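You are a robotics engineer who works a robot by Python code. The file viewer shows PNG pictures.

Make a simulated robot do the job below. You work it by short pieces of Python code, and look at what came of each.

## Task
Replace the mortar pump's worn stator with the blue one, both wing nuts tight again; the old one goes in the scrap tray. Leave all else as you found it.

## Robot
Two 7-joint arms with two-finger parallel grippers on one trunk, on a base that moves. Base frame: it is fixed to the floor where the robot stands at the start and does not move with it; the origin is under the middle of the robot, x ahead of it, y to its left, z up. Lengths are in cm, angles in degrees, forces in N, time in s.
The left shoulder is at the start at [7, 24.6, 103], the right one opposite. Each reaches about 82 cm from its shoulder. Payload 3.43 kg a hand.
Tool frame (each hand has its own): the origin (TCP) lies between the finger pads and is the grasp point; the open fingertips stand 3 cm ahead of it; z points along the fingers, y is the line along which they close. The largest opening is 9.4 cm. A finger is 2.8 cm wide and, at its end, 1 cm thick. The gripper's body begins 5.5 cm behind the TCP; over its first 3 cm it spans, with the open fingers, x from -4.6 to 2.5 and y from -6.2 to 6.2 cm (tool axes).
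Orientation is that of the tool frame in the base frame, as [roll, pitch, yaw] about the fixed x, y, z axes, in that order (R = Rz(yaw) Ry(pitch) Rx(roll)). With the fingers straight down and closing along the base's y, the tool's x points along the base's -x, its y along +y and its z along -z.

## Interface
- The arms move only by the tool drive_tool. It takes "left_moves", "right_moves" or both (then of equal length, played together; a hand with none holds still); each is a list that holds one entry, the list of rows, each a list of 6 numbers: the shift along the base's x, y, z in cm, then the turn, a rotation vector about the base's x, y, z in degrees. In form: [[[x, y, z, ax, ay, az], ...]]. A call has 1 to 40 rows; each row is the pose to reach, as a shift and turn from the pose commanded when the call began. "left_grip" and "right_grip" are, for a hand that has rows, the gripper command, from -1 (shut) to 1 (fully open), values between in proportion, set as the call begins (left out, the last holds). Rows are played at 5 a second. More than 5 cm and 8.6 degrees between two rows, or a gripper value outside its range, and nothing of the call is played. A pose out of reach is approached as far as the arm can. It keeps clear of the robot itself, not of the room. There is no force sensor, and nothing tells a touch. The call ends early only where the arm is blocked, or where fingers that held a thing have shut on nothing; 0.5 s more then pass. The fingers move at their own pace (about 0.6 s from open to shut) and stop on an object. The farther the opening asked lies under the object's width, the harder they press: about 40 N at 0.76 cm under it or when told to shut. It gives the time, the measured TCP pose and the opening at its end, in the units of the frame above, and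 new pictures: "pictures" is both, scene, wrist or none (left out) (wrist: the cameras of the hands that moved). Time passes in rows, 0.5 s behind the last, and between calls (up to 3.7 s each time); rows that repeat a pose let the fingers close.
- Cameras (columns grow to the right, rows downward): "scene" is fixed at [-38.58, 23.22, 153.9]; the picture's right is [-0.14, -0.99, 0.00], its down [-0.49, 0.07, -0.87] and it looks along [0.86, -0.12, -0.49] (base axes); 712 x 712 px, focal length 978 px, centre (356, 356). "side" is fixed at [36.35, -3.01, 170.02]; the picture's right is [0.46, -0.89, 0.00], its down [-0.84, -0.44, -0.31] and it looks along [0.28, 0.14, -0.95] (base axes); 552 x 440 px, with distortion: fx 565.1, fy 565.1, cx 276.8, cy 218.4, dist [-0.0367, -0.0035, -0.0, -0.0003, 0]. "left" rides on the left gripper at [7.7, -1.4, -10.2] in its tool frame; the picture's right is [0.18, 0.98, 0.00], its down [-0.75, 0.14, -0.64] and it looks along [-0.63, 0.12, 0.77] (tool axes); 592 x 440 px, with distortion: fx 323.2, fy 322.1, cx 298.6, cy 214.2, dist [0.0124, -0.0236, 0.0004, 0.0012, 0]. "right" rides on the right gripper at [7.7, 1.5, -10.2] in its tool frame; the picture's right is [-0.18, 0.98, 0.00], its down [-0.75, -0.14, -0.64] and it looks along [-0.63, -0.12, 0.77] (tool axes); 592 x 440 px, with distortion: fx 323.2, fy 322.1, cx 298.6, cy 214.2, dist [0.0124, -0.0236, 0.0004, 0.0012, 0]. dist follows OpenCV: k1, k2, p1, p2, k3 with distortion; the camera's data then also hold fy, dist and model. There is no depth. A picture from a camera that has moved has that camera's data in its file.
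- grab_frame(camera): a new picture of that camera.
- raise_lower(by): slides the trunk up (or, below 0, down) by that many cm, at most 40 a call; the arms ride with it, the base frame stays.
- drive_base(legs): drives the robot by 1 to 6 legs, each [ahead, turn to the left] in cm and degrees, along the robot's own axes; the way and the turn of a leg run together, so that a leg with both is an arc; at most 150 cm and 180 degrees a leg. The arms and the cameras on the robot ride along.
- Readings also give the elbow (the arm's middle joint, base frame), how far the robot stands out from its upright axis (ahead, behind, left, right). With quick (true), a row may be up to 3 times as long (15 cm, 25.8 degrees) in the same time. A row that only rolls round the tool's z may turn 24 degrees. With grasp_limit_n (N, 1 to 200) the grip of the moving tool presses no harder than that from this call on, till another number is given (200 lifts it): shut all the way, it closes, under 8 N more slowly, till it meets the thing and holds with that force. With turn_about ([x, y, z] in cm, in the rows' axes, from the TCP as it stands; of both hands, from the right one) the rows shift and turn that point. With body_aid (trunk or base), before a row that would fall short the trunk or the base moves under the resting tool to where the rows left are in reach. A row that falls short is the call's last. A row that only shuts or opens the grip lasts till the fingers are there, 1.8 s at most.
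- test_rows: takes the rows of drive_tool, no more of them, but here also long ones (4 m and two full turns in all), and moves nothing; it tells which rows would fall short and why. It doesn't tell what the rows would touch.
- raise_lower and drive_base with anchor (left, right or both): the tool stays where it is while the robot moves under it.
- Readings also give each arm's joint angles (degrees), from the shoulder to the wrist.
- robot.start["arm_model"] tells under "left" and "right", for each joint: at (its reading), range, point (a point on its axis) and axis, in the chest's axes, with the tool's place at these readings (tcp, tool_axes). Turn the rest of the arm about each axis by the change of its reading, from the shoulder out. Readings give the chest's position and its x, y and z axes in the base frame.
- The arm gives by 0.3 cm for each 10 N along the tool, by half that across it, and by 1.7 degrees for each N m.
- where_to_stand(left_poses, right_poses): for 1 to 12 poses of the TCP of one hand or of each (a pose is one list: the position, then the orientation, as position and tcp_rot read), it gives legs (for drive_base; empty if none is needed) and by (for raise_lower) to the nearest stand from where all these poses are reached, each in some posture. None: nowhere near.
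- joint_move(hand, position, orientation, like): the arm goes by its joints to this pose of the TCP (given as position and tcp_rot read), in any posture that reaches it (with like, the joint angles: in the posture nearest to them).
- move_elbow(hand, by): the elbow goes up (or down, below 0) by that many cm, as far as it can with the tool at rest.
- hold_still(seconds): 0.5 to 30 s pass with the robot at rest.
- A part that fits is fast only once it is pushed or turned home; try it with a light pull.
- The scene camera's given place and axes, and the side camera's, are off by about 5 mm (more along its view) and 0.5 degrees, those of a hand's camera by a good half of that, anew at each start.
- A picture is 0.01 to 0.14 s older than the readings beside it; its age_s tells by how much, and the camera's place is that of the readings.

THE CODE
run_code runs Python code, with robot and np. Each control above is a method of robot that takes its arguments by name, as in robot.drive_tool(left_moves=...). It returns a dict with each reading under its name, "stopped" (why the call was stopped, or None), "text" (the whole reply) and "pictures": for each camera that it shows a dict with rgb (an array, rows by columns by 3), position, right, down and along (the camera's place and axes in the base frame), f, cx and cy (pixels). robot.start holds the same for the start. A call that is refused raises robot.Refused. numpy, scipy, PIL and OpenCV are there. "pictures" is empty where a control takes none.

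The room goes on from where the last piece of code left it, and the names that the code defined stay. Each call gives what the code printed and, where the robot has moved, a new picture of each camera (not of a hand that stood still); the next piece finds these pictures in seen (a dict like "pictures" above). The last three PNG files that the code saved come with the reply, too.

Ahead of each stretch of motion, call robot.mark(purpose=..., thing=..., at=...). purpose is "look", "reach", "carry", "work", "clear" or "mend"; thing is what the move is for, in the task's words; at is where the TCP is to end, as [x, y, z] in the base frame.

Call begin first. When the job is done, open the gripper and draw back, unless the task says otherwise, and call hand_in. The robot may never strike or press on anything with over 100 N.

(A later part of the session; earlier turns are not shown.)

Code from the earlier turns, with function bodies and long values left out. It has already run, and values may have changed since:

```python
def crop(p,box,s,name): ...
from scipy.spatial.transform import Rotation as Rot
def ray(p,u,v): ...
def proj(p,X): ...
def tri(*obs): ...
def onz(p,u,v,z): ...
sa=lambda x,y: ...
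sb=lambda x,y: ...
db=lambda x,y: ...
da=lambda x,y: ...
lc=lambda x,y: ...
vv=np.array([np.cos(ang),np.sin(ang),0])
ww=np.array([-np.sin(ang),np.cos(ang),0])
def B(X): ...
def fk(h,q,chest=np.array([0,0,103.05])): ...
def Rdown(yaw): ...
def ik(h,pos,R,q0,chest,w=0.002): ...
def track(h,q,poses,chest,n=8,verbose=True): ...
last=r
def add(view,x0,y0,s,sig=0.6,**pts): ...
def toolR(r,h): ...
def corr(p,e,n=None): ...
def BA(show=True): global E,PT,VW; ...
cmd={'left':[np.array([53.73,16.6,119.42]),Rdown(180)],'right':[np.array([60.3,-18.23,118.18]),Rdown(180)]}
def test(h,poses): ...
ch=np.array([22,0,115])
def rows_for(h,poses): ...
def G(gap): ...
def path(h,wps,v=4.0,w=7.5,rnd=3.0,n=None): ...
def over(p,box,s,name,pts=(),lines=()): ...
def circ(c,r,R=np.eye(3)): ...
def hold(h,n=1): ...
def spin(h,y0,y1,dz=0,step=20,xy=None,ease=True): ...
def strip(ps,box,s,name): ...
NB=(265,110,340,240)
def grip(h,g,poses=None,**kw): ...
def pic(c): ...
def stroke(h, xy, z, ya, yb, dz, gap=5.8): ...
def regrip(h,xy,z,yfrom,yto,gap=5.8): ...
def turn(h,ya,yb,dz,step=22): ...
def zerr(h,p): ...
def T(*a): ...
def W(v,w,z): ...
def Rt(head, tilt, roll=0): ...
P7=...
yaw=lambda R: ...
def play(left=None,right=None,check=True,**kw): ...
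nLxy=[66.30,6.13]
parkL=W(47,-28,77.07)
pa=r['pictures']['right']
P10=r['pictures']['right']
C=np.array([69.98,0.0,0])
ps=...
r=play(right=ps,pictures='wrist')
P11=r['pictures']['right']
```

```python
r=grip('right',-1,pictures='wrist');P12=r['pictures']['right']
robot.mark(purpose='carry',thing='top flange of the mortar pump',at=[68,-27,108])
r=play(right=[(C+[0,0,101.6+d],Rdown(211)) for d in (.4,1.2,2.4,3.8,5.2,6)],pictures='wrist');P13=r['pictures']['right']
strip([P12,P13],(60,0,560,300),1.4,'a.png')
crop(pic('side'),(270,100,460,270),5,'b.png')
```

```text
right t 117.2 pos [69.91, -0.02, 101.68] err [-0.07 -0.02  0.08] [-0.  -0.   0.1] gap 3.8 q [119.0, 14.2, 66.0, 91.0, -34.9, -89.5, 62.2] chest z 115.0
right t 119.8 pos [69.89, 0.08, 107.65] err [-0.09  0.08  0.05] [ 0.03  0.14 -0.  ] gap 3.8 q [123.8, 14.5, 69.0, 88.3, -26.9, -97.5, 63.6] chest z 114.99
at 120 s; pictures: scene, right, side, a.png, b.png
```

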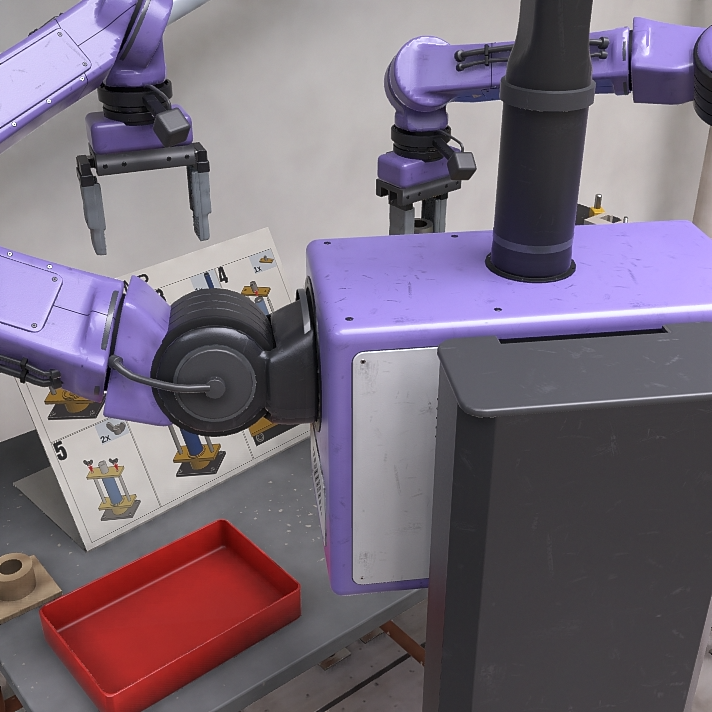

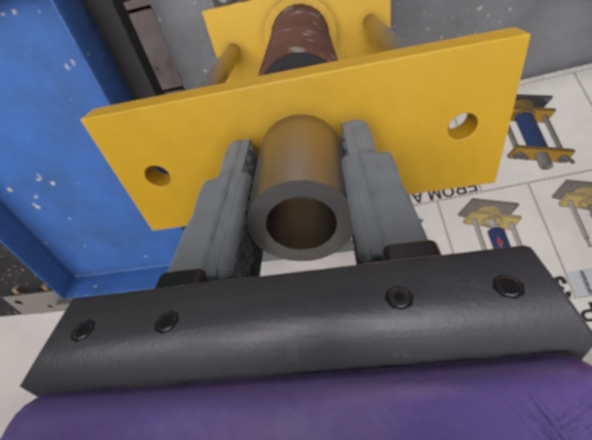

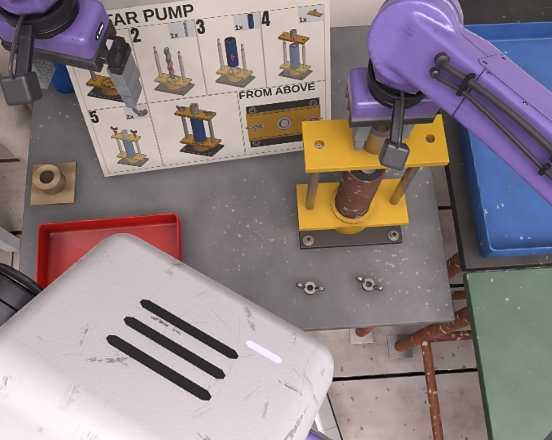

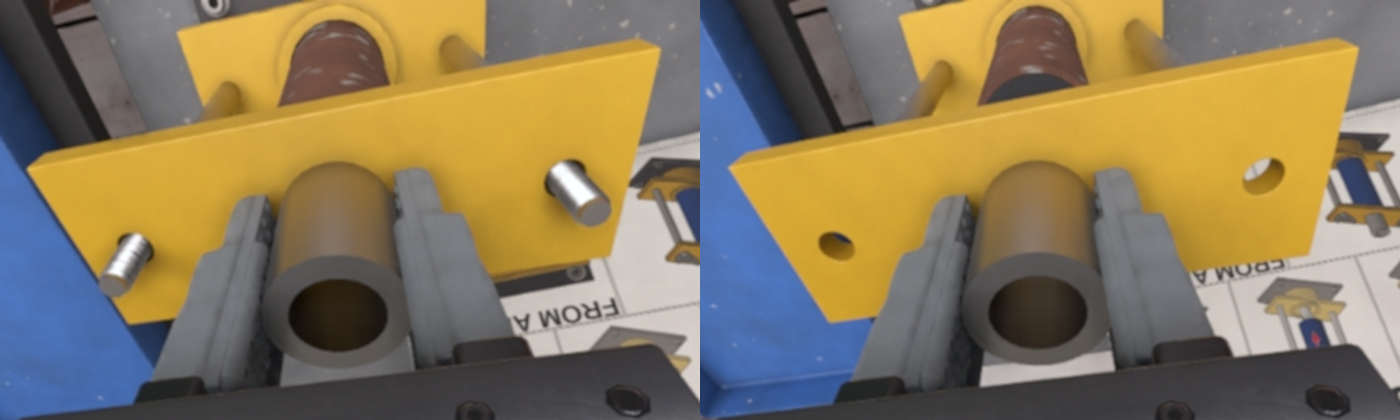

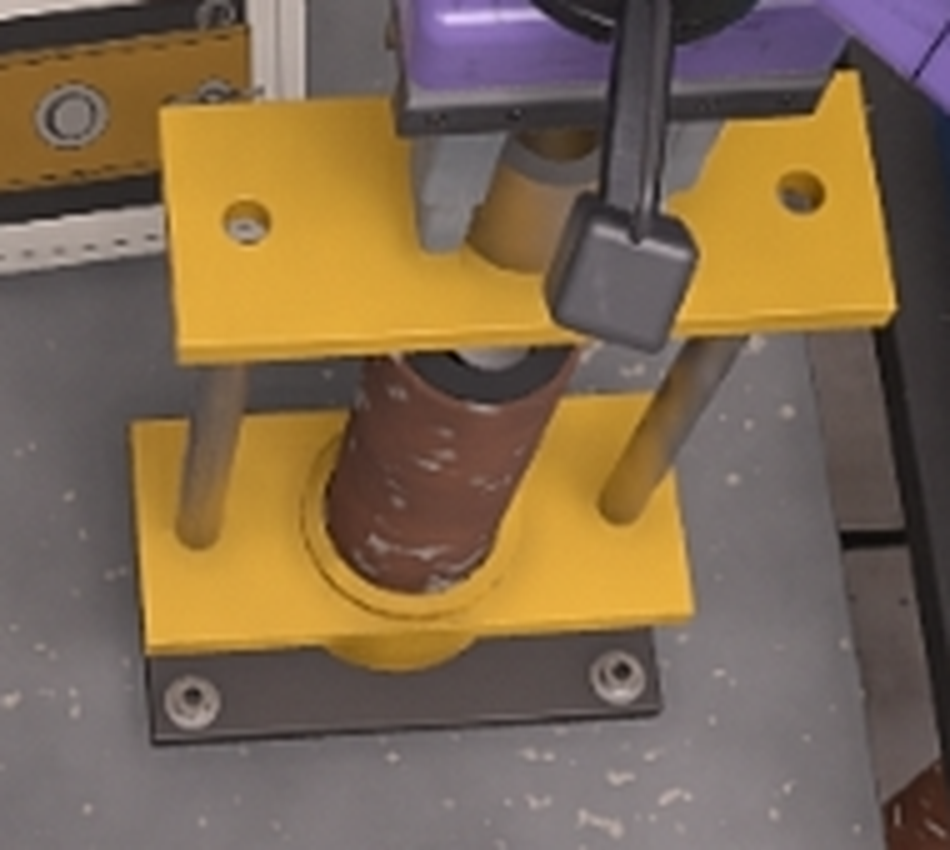

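```python
waitR=W(49,-59,116)
robot.mark(purpose='carry',thing='top flange of the mortar pump',at=waitR.round(1).tolist())
r=play(right=path('right',[(waitR,Rdown(211))]),pictures='wrist');P14=r['pictures']['right'];D14=pic('side')
over(corr(P14,E['right']),(440,0,592,220),5,'a.png',lines=[circ(C+[0,0,96.7],2.85)])
over(corr(D14,E['side']),(290,120,440,250),7,'b.png',lines=[circ(C+[0,0,96.7],2.85)])
```

```text
right t 122.9 pos [72.25, -25.63, 115.98] err [-0.05 -0.04 -0.02] [-0.05  0.09 -0.  ] gap 3.8 q [135.0, 48.2, 63.3, 92.6, -20.0, -120.6, 49.5] chest z 115.17
at 123 s; pictures: scene, right, side, a.png, b.png
```

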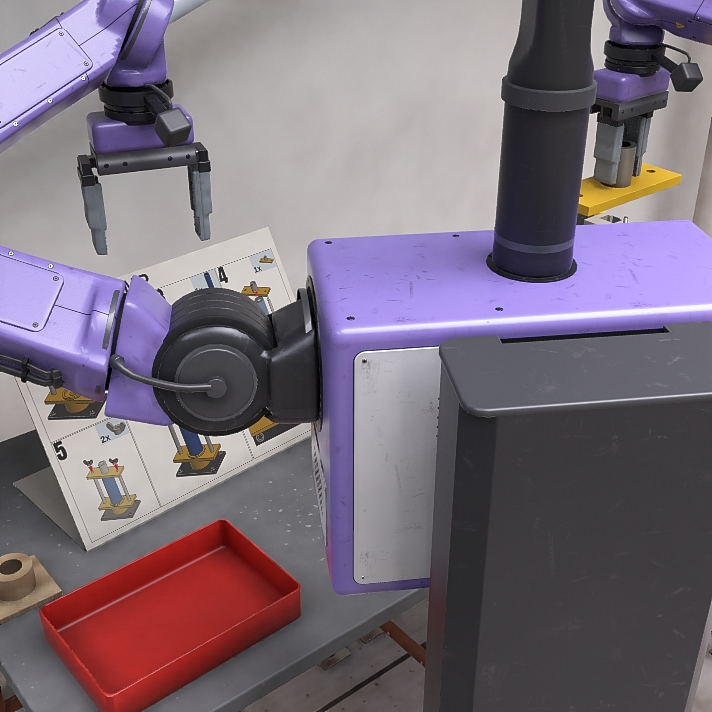

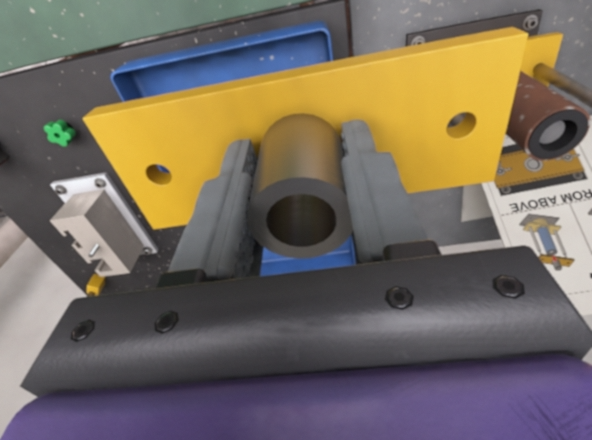

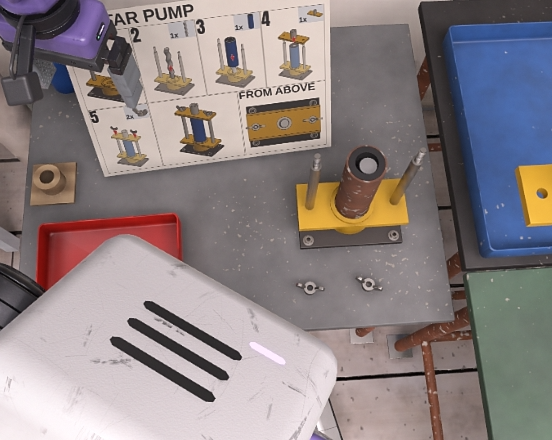

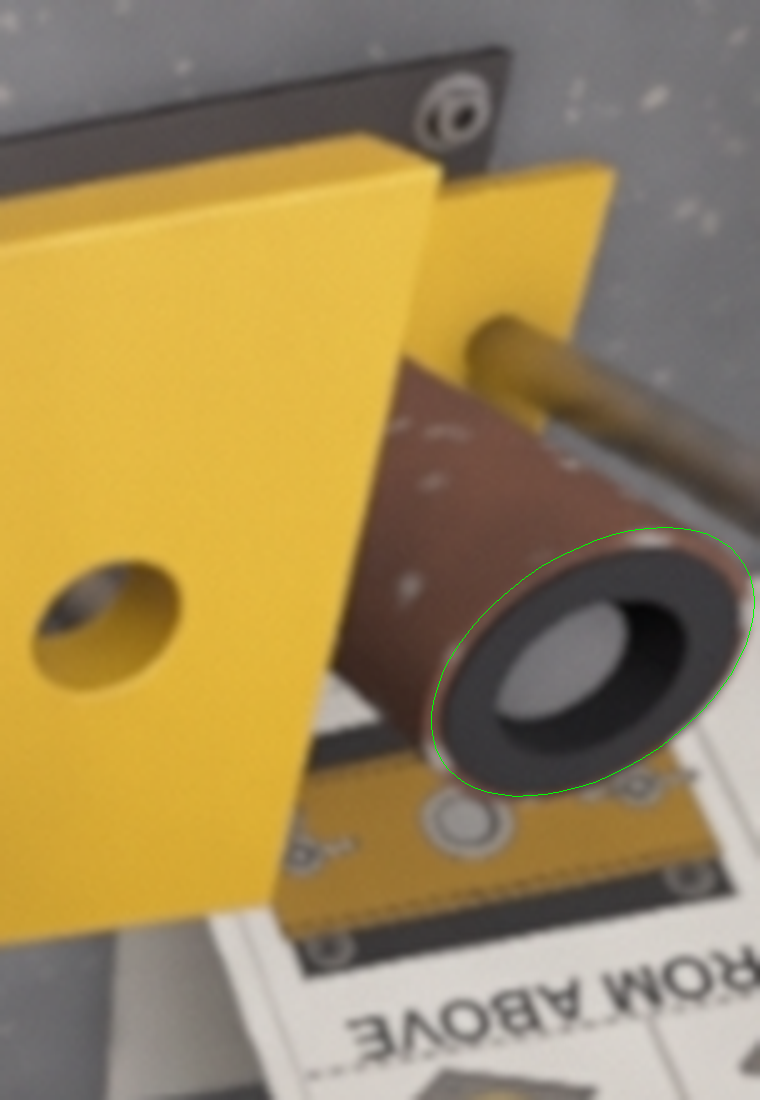

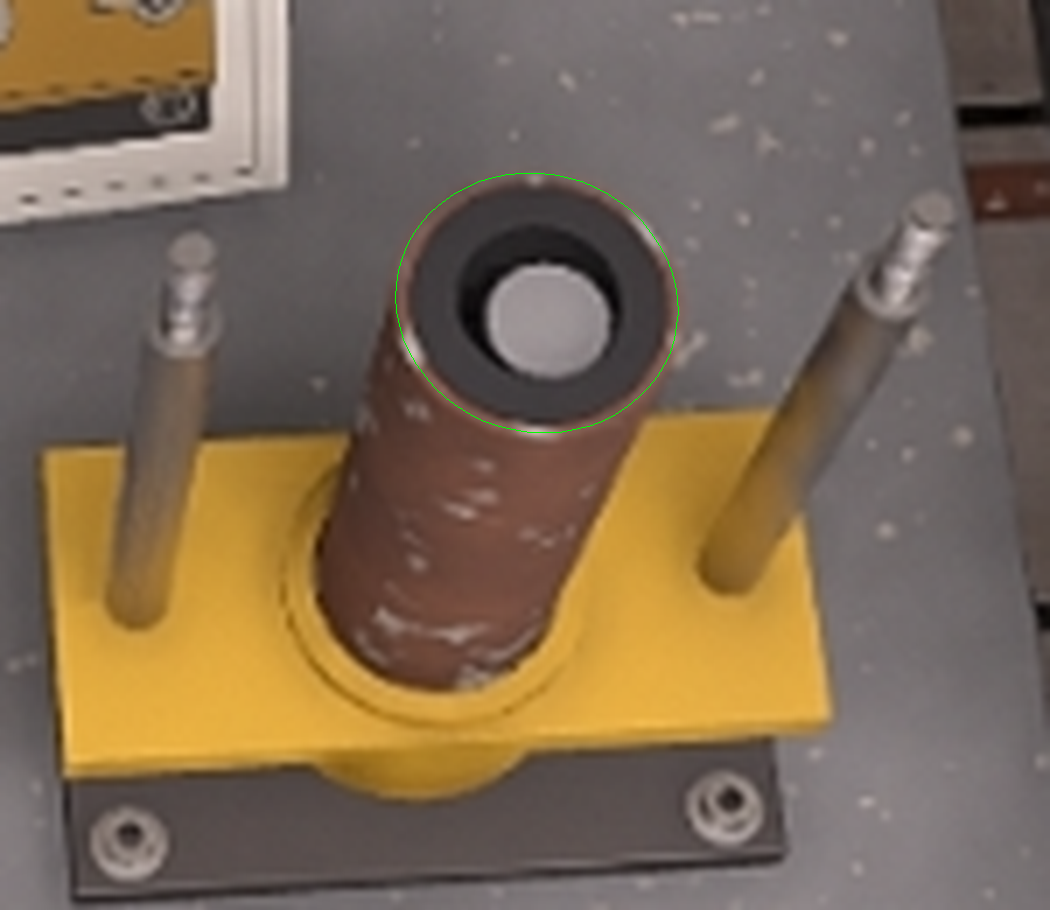

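```python
def plan_old(tilt,zg,hd,head,vc,wc):
    # hd: heading at the grasp; head: direction in which the stator's top end points in the tray
    a=np.array([np.cos(np.radians(head)),np.sin(np.radians(head)),0]);Rg=Rt(hd,tilt);Rl=Rt(head,tilt-90)
    pg=C+[0,0,zg];pl=W(vc,wc,76.9)+a*(zg-88.2)
    return [(np.array([60,10,112.]),Rt(hd,tilt*.5)),(pg-Rg[:,2]*9,Rg),(pg,Rg),(pg+[0,0,22.5],Rg),(W(58,-16,111),Rt((hd*2+head)/3,tilt-20)),(W(56,-10,95),Rt((hd+head*2)/3,tilt-65)),(pl+[0,0,7]-ww*2,Rl),(pl,Rl)]
ql=last['left_joint angles']
for a in ((45,93.3,28,-45,53.5,4),(45,93.3,28,-35,53,4),(55,92.4,28,-45,53.5,4),(55,92.4,28,-35,53,4)):
    print(a);w=plan_old(*a);test('left',w)
track('left',ql,plan_old(45,93.3,28,-40,53.5,4),ch);
```

```text
(45, 93.3, 28, -45, 53.5, 4)
left hand would fall short: row 7, 8 (row 7: joint 7 at its end (1 is at the shoulder); short by 7.0 cm and 19.0 degrees; another posture of the arm reaches the last pose; with body_aid the robot looks for a place from which the rows are in reach)
(45, 93.3, 28, -35, 53, 4)
left hand would fall short: row 7, 8 (row 7: joint 7 at its end (1 is at the shoulder); short by 4.4 cm and 11.0 degrees; another posture of the arm reaches the last pose; with body_aid the robot looks for a place from which the rows are in reach)
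(55, 92.4, 28, -45, 53.5, 4)
left hand would fall short: row 5, 6, 7 (row 5: joint 4 at its end (1 is at the shoulder); short by 2.1 cm and 3.0 degrees; another posture of the arm reaches the last pose; with body_aid the robot looks for a place from which the rows are in reach)
(55, 92.4, 28, -35, 53, 4)
left hand would fall short: row 5, 6 (row 5: joint 4 at its end (1 is at the shoulder); short by 1.6 cm and 2.0 degrees; another posture of the arm reaches the last pose; with body_aid the robot looks for a place from which the rows are in reach)
[ 60.  10. 112.] [ 145.   34.   69.  126.   81.  101. -101.] 0.0 elbow [ 45.  38. 135.]
[64.4 -3.  99.7] [131.  -8.  62. 109.  60.  96. -72.] 0.0 elbow [ 51.  18. 133.]
[70.   0.  93.3] [122.  -7.  51. 104.  53.  88. -69.] 0.0 elbow [ 54.  19. 129.]
[ 70.    0.  115.8] [ 145.    4.   64.  100.   70.  100. -100.] 0.0 elbow [ 47.  24. 138.]
[ 58.  16. 111.] [ 153.   55.   61.  141.   77.   94. -124.] 0.0 elbow [ 39.  47. 131.]
[53.2 20.1 95. ] [ 130.   51.   45.  132.   88.   94. -162.] 0.0 elbow [ 46.  46. 126.]
[48.8 25.8 83.9] [ 117.   25.   27.  125.   90.   84. -172.] 2.66 elbow [ 54.  36. 125.]
[47.8 27.6 76.9] [ 107.   21.   22.  117.   90.   75. -172.] 2.47 elbow [ 56.  34. 120.]
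at 123 s; pictures: scene, side
```

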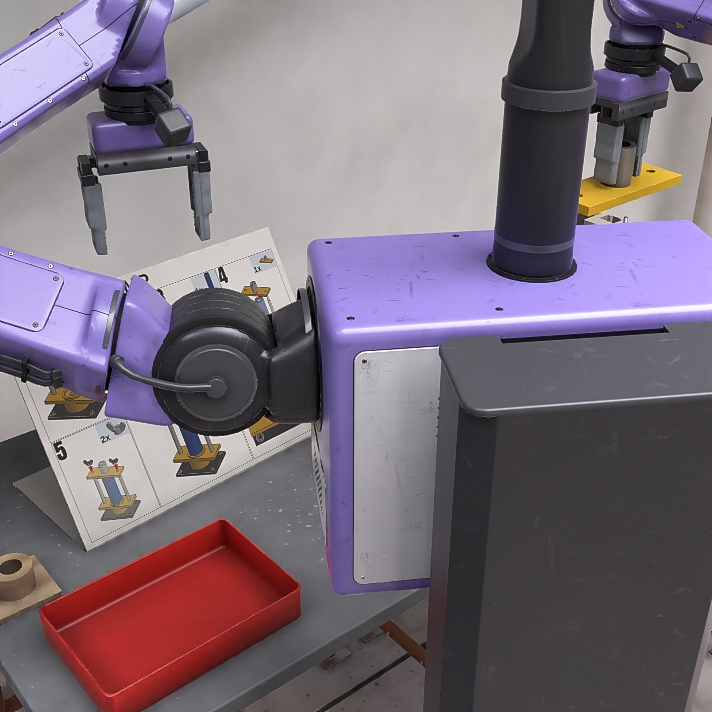

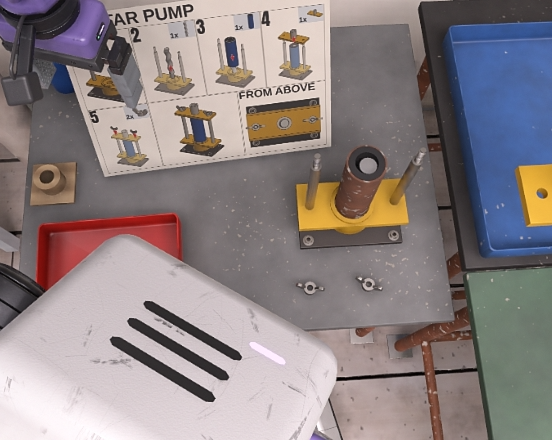

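```python
def plan_old(tilt=55,zg=92.2,hd=30,head=-45,vc=53,wc=6.3):
    a=np.array([np.cos(np.radians(head)),np.sin(np.radians(head)),0]);Rg=Rt(hd,tilt);Rl=Rt(head,tilt-90)
    pg=C+[0,0,zg]-vv*.7;pl=W(vc,wc,77.55)+a*(zg-88.2)
    return [(np.array([58.5,3,108.]),Rt(hd,tilt*.7)),(pg-Rg[:,2]*9,Rg),(pg,Rg),(pg+[0,0,22.5],Rg),(W(62,-22,113),Rt(15,tilt-15)),(W(61,-14,95),Rt(-15,tilt-65)),(pl+[0,0,7]-ww*4+vv*2,Rl),(pl,Rl)]
w=plan_old();t=test('left',w)['text']
if 'every row' in t:
    robot.mark(purpose='reach',thing='worn stator',at=w[2][0].round(1).tolist())
    r=play(left=path('left',w[:2]),lg=G(7.6),pictures='wrist');p=r['pictures']['left']
    over(corr(p,E['left']),(0,0,592,300),2.3,'a.png',pts=[PT[n] for n in ('rodL','rodR','lfNL','lfNR','lfFL','lfFR')],lines=[circ(C+[0,0,96.7],2.85),circ(C+[0,0,85],2.85)])
```

```text
left hand would fall short: row 2, 7 (row 2: the arm would meet the robot's body; short by 0.6 cm and 1.0 degrees; another posture of the arm reaches the last pose; with body_aid the robot looks for a place from which the rows are in reach)
at 123 s; pictures: scene, side
```

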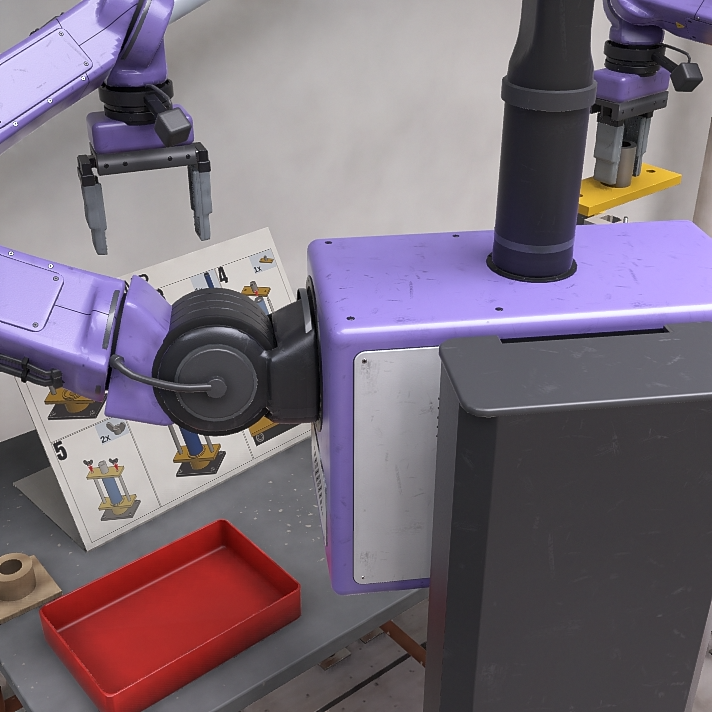

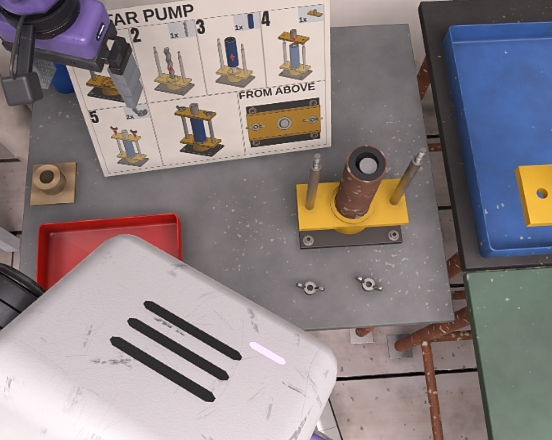

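```python
def plan_old(tilt=55,zg=92.2,hd=22,head=-40,vc=53,wc=6.0):
    a=np.array([np.cos(np.radians(head)),np.sin(np.radians(head)),0]);Rg=Rt(hd,tilt);Rl=Rt(head,tilt-90)
    b=np.array([np.cos(np.radians(hd)),np.sin(np.radians(hd)),0])
    pg=C+[0,0,zg]-b*.7;pl=W(vc,wc,77.55)+a*(zg-88.2)
    return [(pg-b*5+[0,0,17],Rt(hd,tilt*.85)),(pg-b*3+[0,0,9],Rg),(pg,Rg),(pg+[0,0,22.5],Rg),(W(62,-22,113),Rt(15,tilt-15)),(W(61,-14,95),Rt(-15,tilt-65)),(pl+[0,0,7]-ww*3+vv*2,Rt(head+8,tilt-86)),(pl,Rl)]
for kw in (dict(),dict(head=-35),dict(tilt=58)):
    w=plan_old(**kw);test('left',w)
track('left',ql,plan_old(),ch);
```

```text
every row is in reach
every row is in reach
every row is in reach
[ 64.7  -2.1 109.2] [140.   2.  68. 112.  62.  99. -87.] 0.0 elbow [ 48.  23. 137.]
[ 66.5  -1.4 101.2] [134.  -7.  59. 113.  50.  97. -72.] 0.0 elbow [ 50.  18. 134.]
[69.3 -0.3 92.2] [122. -12.  48. 107.  42.  92. -63.] 0.0 elbow [ 54.  16. 128.]
[ 69.3  -0.3 114.7] [146.   3.  64. 108.  60.  98. -93.] 0.0 elbow [ 46.  24. 138.]
[ 64.5  12.8 113. ] [ 151.   38.   60.  133.   65.   91. -106.] 0.0 elbow [ 42.  40. 136.]
[59.6 19.2 95. ] [ 129.   49.   47.  125.   87.   87. -159.] 0.0 elbow [ 47.  45. 126.]
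[48.8 28.2 84.6] [ 129.   37.   17.  131.   90.   73. -172.] 0.29 elbow [ 49.  41. 128.]
[45.5 29.7 77.6] [ 114.   30.   16.  127.   82.   65. -167.] 0.11 elbow [ 53.  38. 123.]
at 123 s; pictures: scene, side
```

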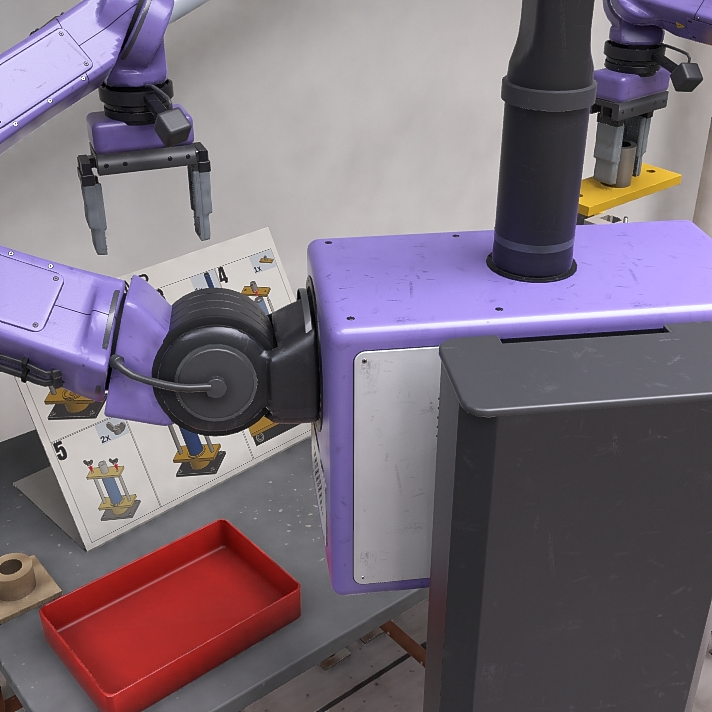

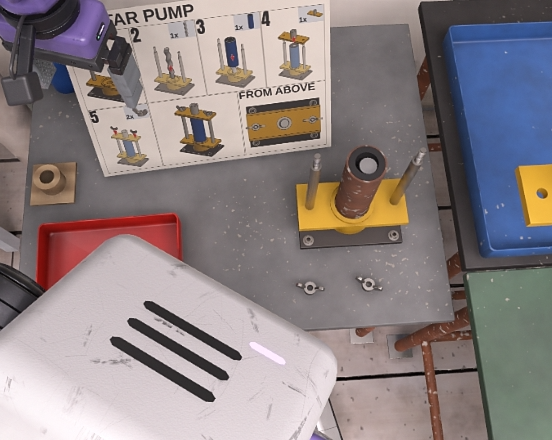

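```python
w=plan_old(vc=52.5,head=-38)
robot.mark(purpose='reach',thing='worn stator',at=w[2][0].round(1).tolist())
r=play(left=path('left',w[:2]),lg=G(7.6),pictures='wrist');p=r['pictures']['left'];P15=p
over(corr(p,E['left']),(0,0,592,300),2.3,'a.png',pts=[PT[n] for n in ('rodL','rodR','lfNL','lfNR','lfFL','lfFR')],lines=[circ(C+[0,0,96.7],2.85),circ(C+[0,0,85],2.85)])
print(p['position']-(cmd['left'][0]+cmd['left'][1]@[7.7,-1.44,-10.18]))
```

```text
left t 126.8 pos [66.61, -1.94, 101.18] err [ 0.06 -0.55 -0.02] [ 0.03  0.23 -0.34] gap 7.6 q [131.4, -6.0, 60.3, 112.6, 46.3, 100.6, -74.8] chest z 115.14
[ 0.13784633 -0.50051406  0.05846262]
at 127 s; pictures: scene, left, side, a.png
```

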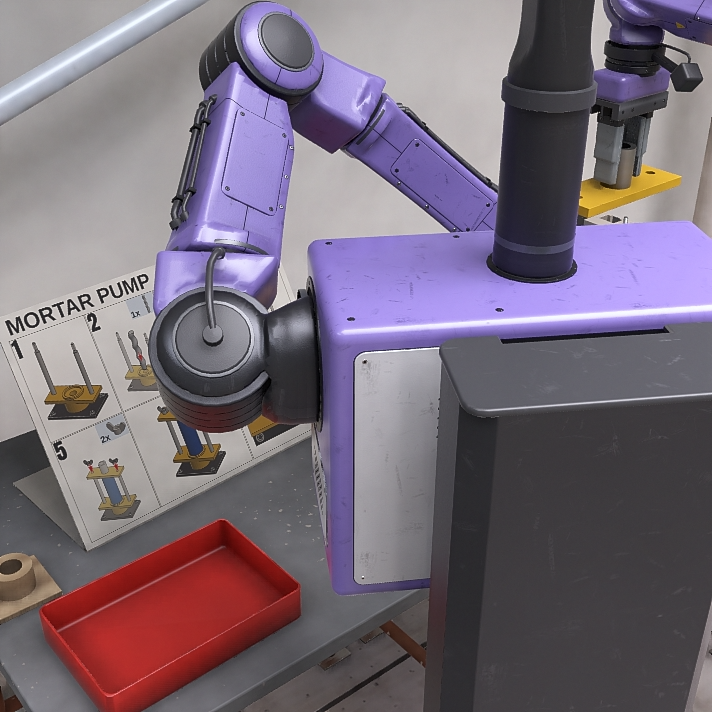

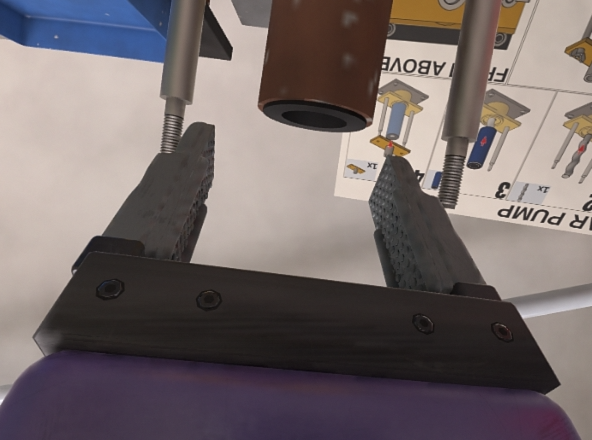

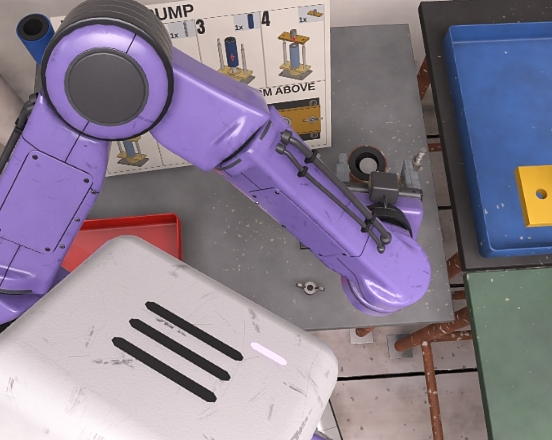

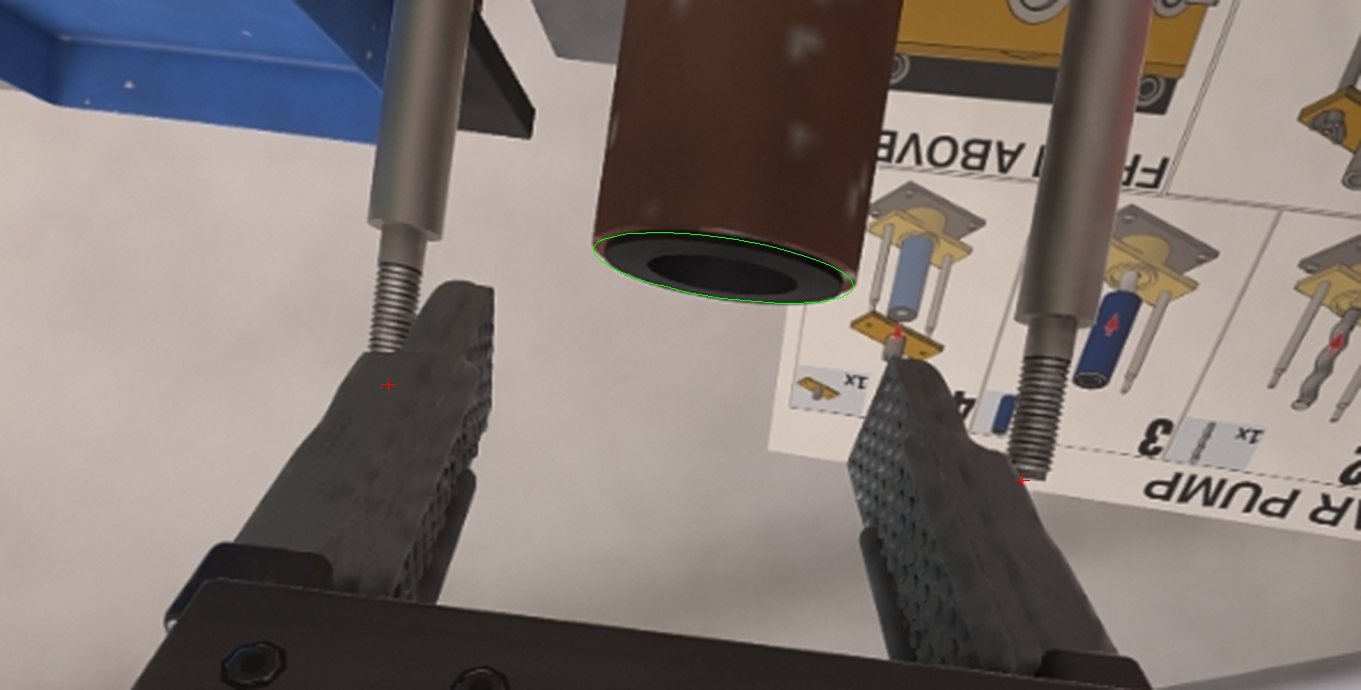

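```python
cmd['left'][0]=cmd['left'][0]+[.07,-.48,.03];cmd['left'][1]=Rot.from_euler('z',-.2,degrees=True).as_matrix()@cmd['left'][1]
pg,Rg=w[2]
r=play(left=path('left',[(w[1][0]+[.3,.1,-1.5],Rg),(pg,Rg)],v=3,rnd=1.5))
r=grip('left',-1,pictures='wrist');pa=r['pictures']['left']
robot.mark(purpose='work',thing='worn stator',at=(pg+[0,0,22.5]).round(1).tolist())
r=play(left=[(pg+[0,0,d],Rg) for d in (.3,.6,.9,1.2)],pictures='wrist');pb=r['pictures']['left']
strip([pa,pb],(60,0,560,300),1.4,'a.png')
crop(pic('side'),(320,120,440,220),7,'b.png')
```

```text
left t 128.2 pos [69.4, -0.21, 92.29] err [0.07 0.05 0.09] [ 0.09  0.25 -0.05] gap 7.6 q [120.1, -10.2, 49.8, 107.6, 38.7, 95.3, -65.8] chest z 115.14
left t 129.2 pos [69.42, -0.18, 92.27] err [0.09 0.08 0.07] [0.02 0.11 0.18] gap 6.11 q [120.1, -10.3, 49.7, 107.6, 38.6, 95.4, -65.6] chest z 115.14
left t 130.7 pos [69.38, -0.34, 93.38] err [ 0.05 -0.08 -0.02] [0.09 0.25 0.25] gap 6.06 q [121.7, -9.4, 50.8, 108.4, 39.6, 95.5, -66.8] chest z 114.98
at 131 s; pictures: scene, left, side, a.png, b.png
```

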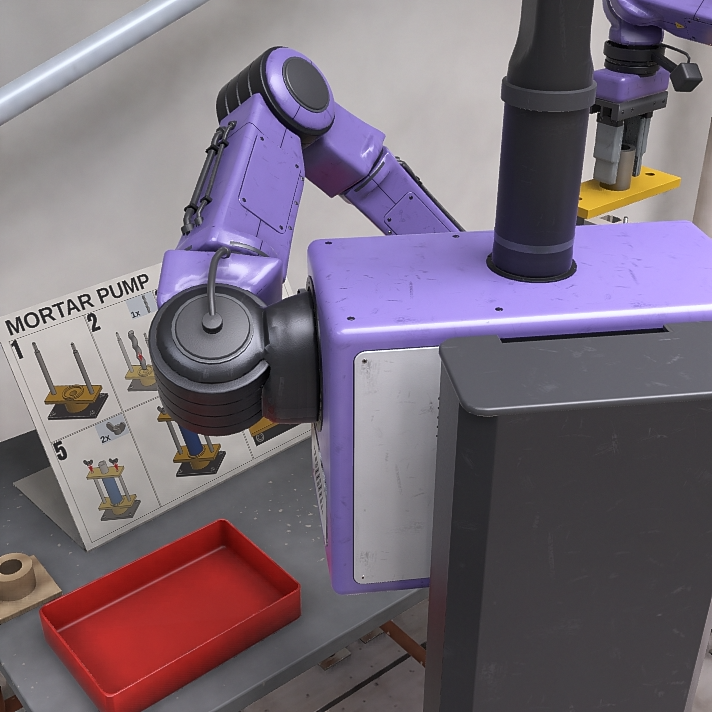

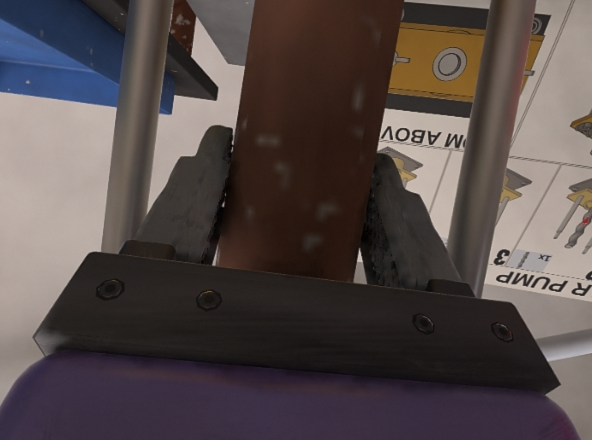

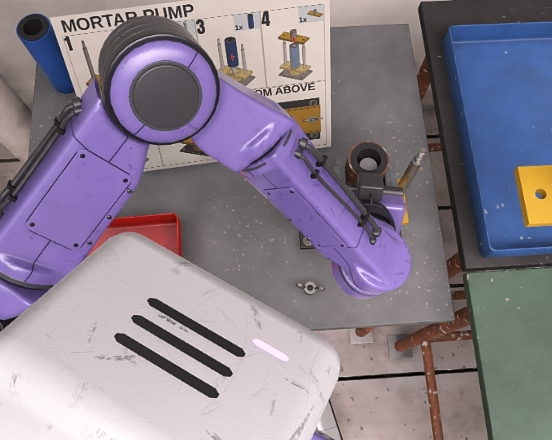

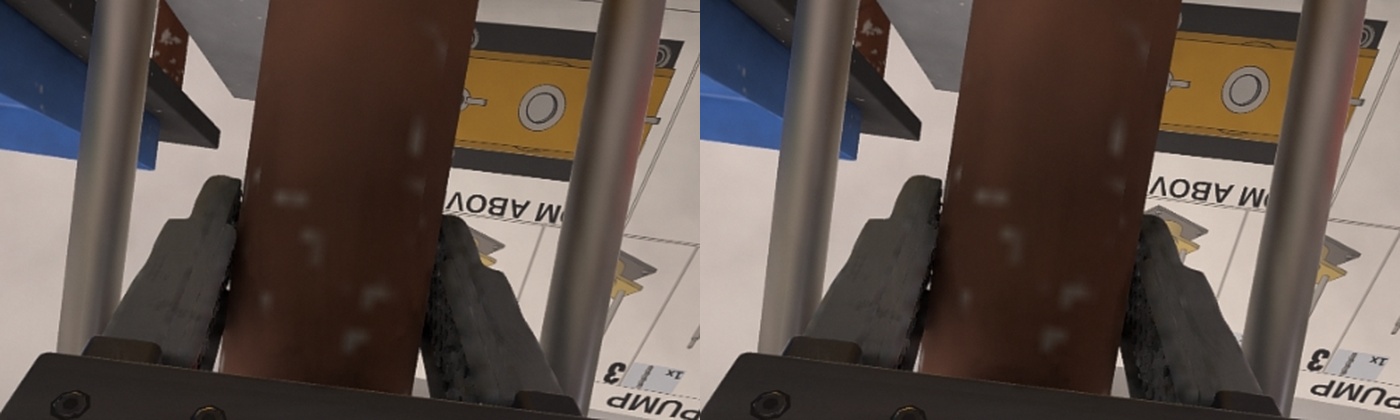

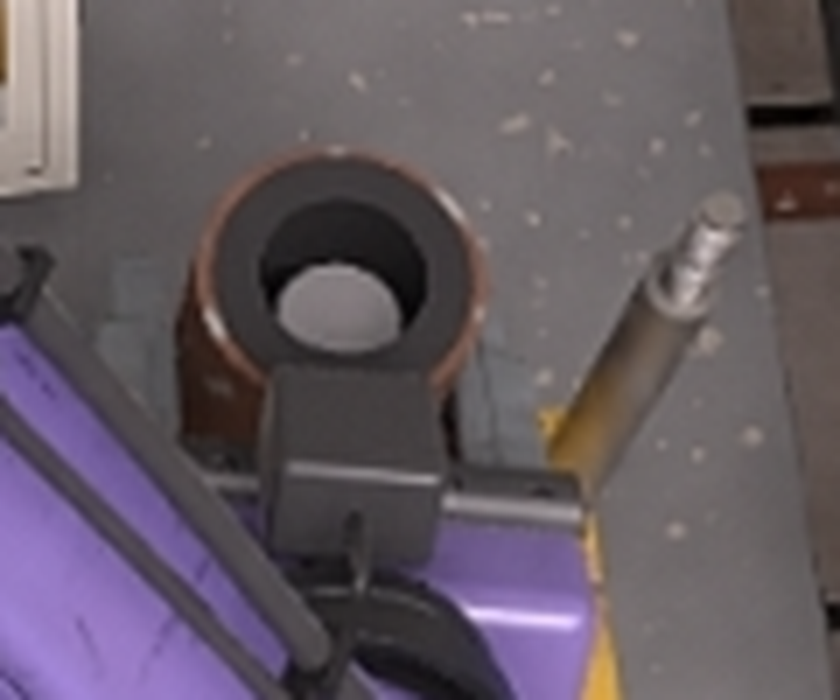

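```python
r=play(left=path('left',[w[3]],v=2.5,rnd=2),pictures='wrist');pc_=r['pictures']['left']
strip([pb,pc_],(60,0,560,300),1.4,'a.png')
p=pic('right');crop(p,(440,0,592,300),4,'b.png')
ps=path('left',w[4:],v=3.5,w=7);print(len(ps));test('left',ps);
```

```text
left t 133.8 pos [69.52, -0.34, 114.67] err [ 0.19 -0.08 -0.03] [0.09 0.25 0.25] gap 6.05 q [144.3, 4.6, 65.7, 108.2, 56.7, 101.3, -94.7] chest z 114.99
22
every row is in reach
at 134 s; pictures: scene, left, side, a.png, b.png
```

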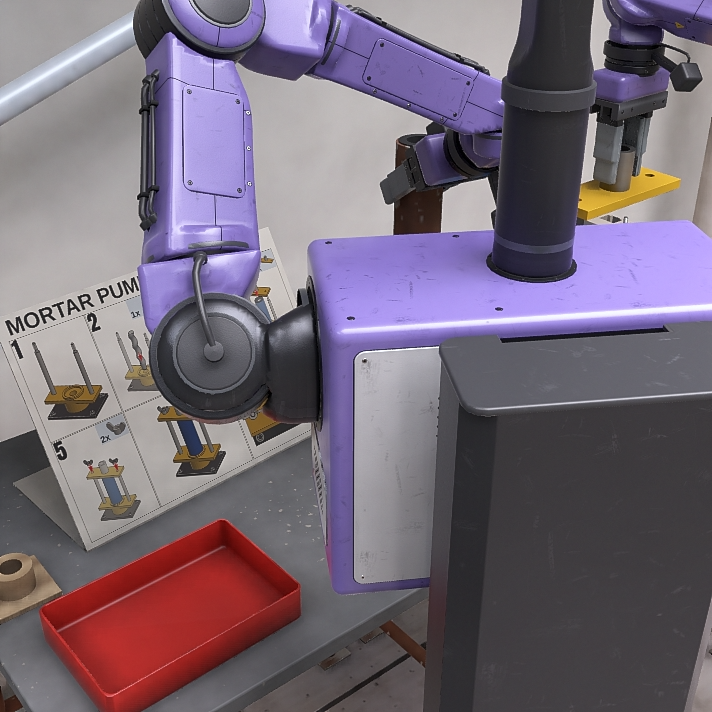

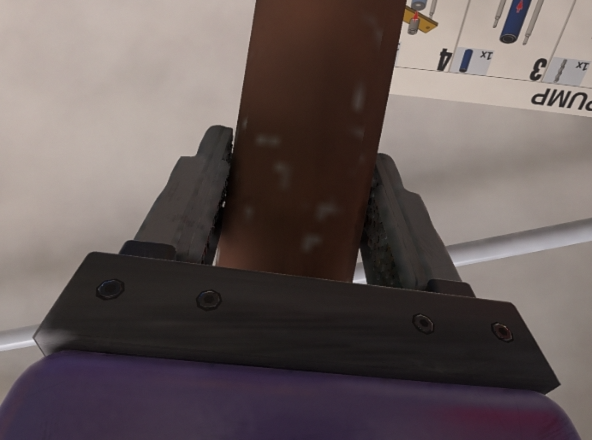

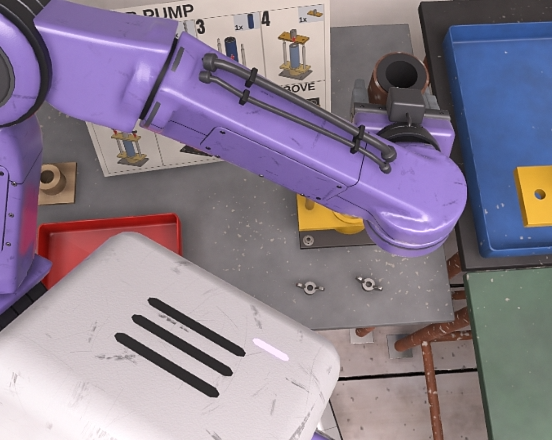

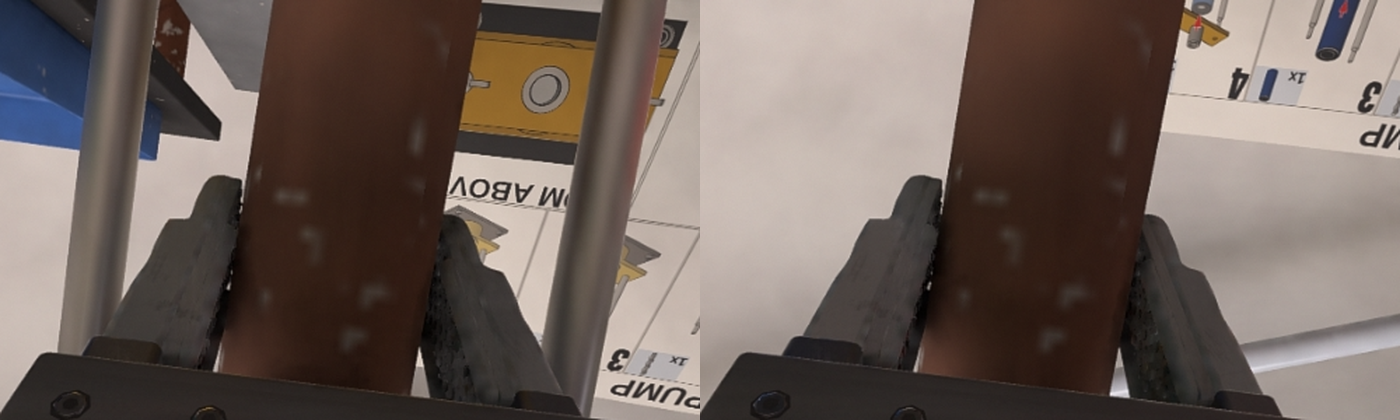

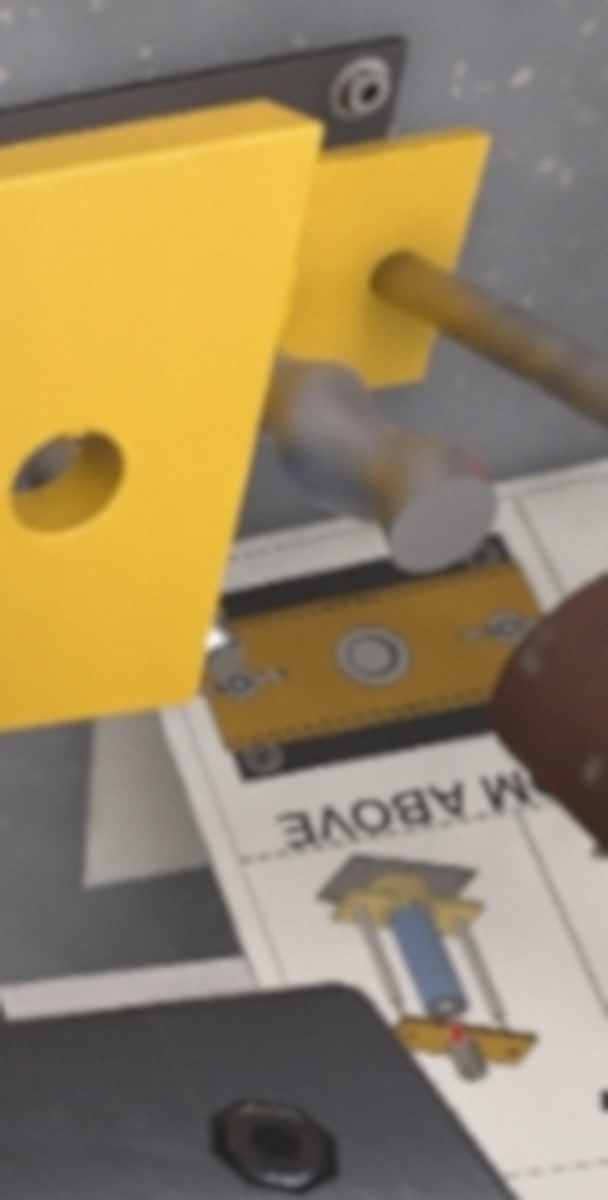

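```python
def box(x,y,z,n=7): return np.array(np.meshgrid(np.linspace(*x,n),np.linspace(*y,n),np.linspace(*z,n))).reshape(3,-1).T
def cyl(c,r,z0,z1,n=10): return np.concatenate([circ([c[0],c[1],z],r)[::3] for z in np.linspace(z0,z1,n)])
def handpts(gap,h='left'):
    g=gap/2;s=-1 if h=='left' else 1
    return np.concatenate([box((-1.4,1.4),(g,g+1.5),(-5.5,2.8),4),box((-1.4,1.4),(-g-1.5,-g),(-5.5,2.8),4),box((-2.5,2.5),(-max(5,g+1.5),max(5,g+1.5)),(-8.5,-5.5)),box((-4.6,-2.5),(-2,2),(-8.5,-5.5),3),box((-3,3),(-5,5),(-11,-8.5),4),cyl((0,0),4,-16,-11,3),cyl((0,0),6.5,-25,-16,4),box((6,10.5),(s*1.5-2,s*1.5+2),(-13.5,-8.5),3)])
def clear(ps,pts):
    out=[]
    for p,R in ps:
        X=pts@R.T+p;b=np.c_[X@vv,X@ww,X[:,2]]
        rod=min(np.hypot(np.linalg.norm(X[:,:2]-c[:2],axis=1),np.maximum(0,X[:,2]-100.2)).min() for c in (PT['rodL'],PT['rodR']))
        rim=np.concatenate([np.linspace(a,c,60) for a,c in zip(TR,TR[1:]+TR[:1])]);tr=np.linalg.norm(b[:,None]-rim[None],axis=2).min()
        cd=np.linalg.norm(X[:,None]-CARD[None],axis=2).min()
        out.append([rod,tr,cd,X[:,2].min(),X[X[:,2]>88,0].min() if (X[:,2]>88).any() else 99])
    return np.array(out).round(1)
TR=[(44.4,-6.5,78),(60.6,-6.5,78),(60.3,18,78),(44.1,18,78)]
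CARD=np.array([(PT['cardBL']*(1-s)+PT['cardBR']*s)*(1-t)+(PT['cardTL']*(1-s)+PT['cardTR']*s)*t for s in np.linspace(0,1,40) for t in np.linspace(0,1,30)])
st=(cyl(C,2.9,79.6,96.7)-pg)@Rg
w[4]=(W(62,-22,115),w[4][1])
ps=path('left',w[4:7]+[(w[7][0]+[0,0,.6],w[7][1])],v=3.5,w=7)
c=clear(ps,np.r_[st,handpts(6)]);print(c)
if c[:,:3].min()>1:
    robot.mark(purpose='carry',thing='worn stator',at=w[7][0].round(1).tolist())
    r=play(left=ps)
    crop(pic('scene'),(20,440,340,712),3.5,'a.png')
```

```text
[[  3.8  35.1  23.  102.1  45.9]
 [  2.1  33.1  22.9 102.   45.4]
 [  3.1  30.9  22.7 101.9  44.8]
 [  2.2  29.   22.6 101.9  44.3]
 [  4.4  27.2  22.5 101.4  44.1]
 [  6.3  25.   22.3  99.8  44.8]
 [  7.4  22.5  22.   97.6  45.9]
 [  7.2  20.   21.4  95.6  47.2]
 [  6.4  17.7  20.2  93.7  48.2]
 [  6.6  15.4  18.9  91.9  48.6]
 [  7.7  13.2  17.7  90.3  49. ]
 [  8.5  11.2  16.5  88.8  49. ]
 [  8.4   9.5  15.3  87.3  48. ]
 [  9.1   8.   14.4  86.   46.5]
 [ 10.5   7.7  14.   84.7  44.4]
 [ 10.7   7.6  13.6  83.5  42.3]
 [ 11.3   6.7  13.2  82.3  42.3]
 [ 11.6   5.3  12.8  81.2  43.9]
 [ 11.2   3.2  12.3  79.7  42.6]
 [ 11.5   1.6  11.8  77.4  41.4]
 [ 12.    1.7  11.8  75.3  40.4]
 [ 12.2   2.1  11.8  74.6  40.1]]
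left t 137.9 pos [53.64, 23.66, 90.77] err [ 8.46 -5.91 12.62] [ -7.32 -12.8   14.18] gap 5.46 q [126.7, 54.2, 39.0, 131.3, 79.5, 92.6, -169.4] chest z 115.08
STOPPED stopped in row 19 (left hand): the arm was blocked; the commanded pose is now the measured one
t: 137.9
left_position: [53.64, 23.66, 90.77]
left_tcp_rot: [179.7, -20.3, 156.4]
left_finger_gap: 5.46
left_joint angles: [126.7, 54.2, 39.0, 131.3, 79.5, 92.6, -169.4]
left_elbow: [45.01, 47.19, 124.34]
right_position: [72.25, -25.65, 116.01]
right_tcp_rot: [179.9, 0.0, -148.9]
right_finger_gap: 3.8
right_joint angles: [135.1, 48.1, 63.2, 92.6, -19.9, -120.6, 49.5]
right_elbow: [44.63, -44.43, 129.09]
left joints allow a turn about the tool's z of: [0.0, -350.0]
trunk travel left (down, up): [-73.2, 10.8]
robot x, y, heading: [22.01, -0.03, 0.2]
stands out: [55.4, 27.2, 54.5, 52.3]
chest position: [22.15, -0.07, 115.08]
chest axes: [[1.0, 0.0003, -0.0014], [-0.0003, 1.0, 0.0013], [0.0014, -0.0013, 1.0]]
stopped in row 19 (left hand): the arm was blocked; the commanded pose is now the measured one
Traceback (most recent call last):
  File "code44", line 24, in <module>
    r=play(left=ps)
  File "code30", line 14, in play
    assert 'out of reach' not in r['text'] and not r['stopped'],r['text']
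           ^^^^^^^^^^^^^^^^^^^^^^^^^^^^^^^^^^^^^^^^^^^^^^^^^^^^
AssertionError: t: 137.9
left_position: [53.64, 23.66, 90.77]
left_tcp_rot: [179.7, -20.3, 156.4]
left_finger_gap: 5.46
left_joint angles: [126.7, 54.2, 39.0, 131.3, 79.5, 92.6, -169.4]
left_elbow: [45.01, 47.19, 124.34]
right_position: [72.25, -25.65, 116.01]
right_tcp_rot: [179.9, 0.0, -148.9]
right_finger_gap: 3.8
right_joint angles: [135.1, 48.1, 63.2, 92.6, -19.9, -120.6, 49.5]
right_elbow: [44.63, -44.43, 129.09]
left joints allow a turn about the tool's z of: [0.0, -350.0]
trunk travel left (down, up): [-73.2, 10.8]
robot x, y, heading: [22.01, -0.03, 0.2]
stands out: [55.4, 27.2, 54.5, 52.3]
chest position: [22.15, -0.07, 115.08]
chest axes: [[1.0, 0.0003, -0.0014], [-0.0003, 1.0, 0.0013], [0.0014, -0.0013, 1.0]]
stopped in row 19 (left hand): the arm was blocked; the commanded pose is now the measured one
at 138 s; pictures: scene, left, side
```

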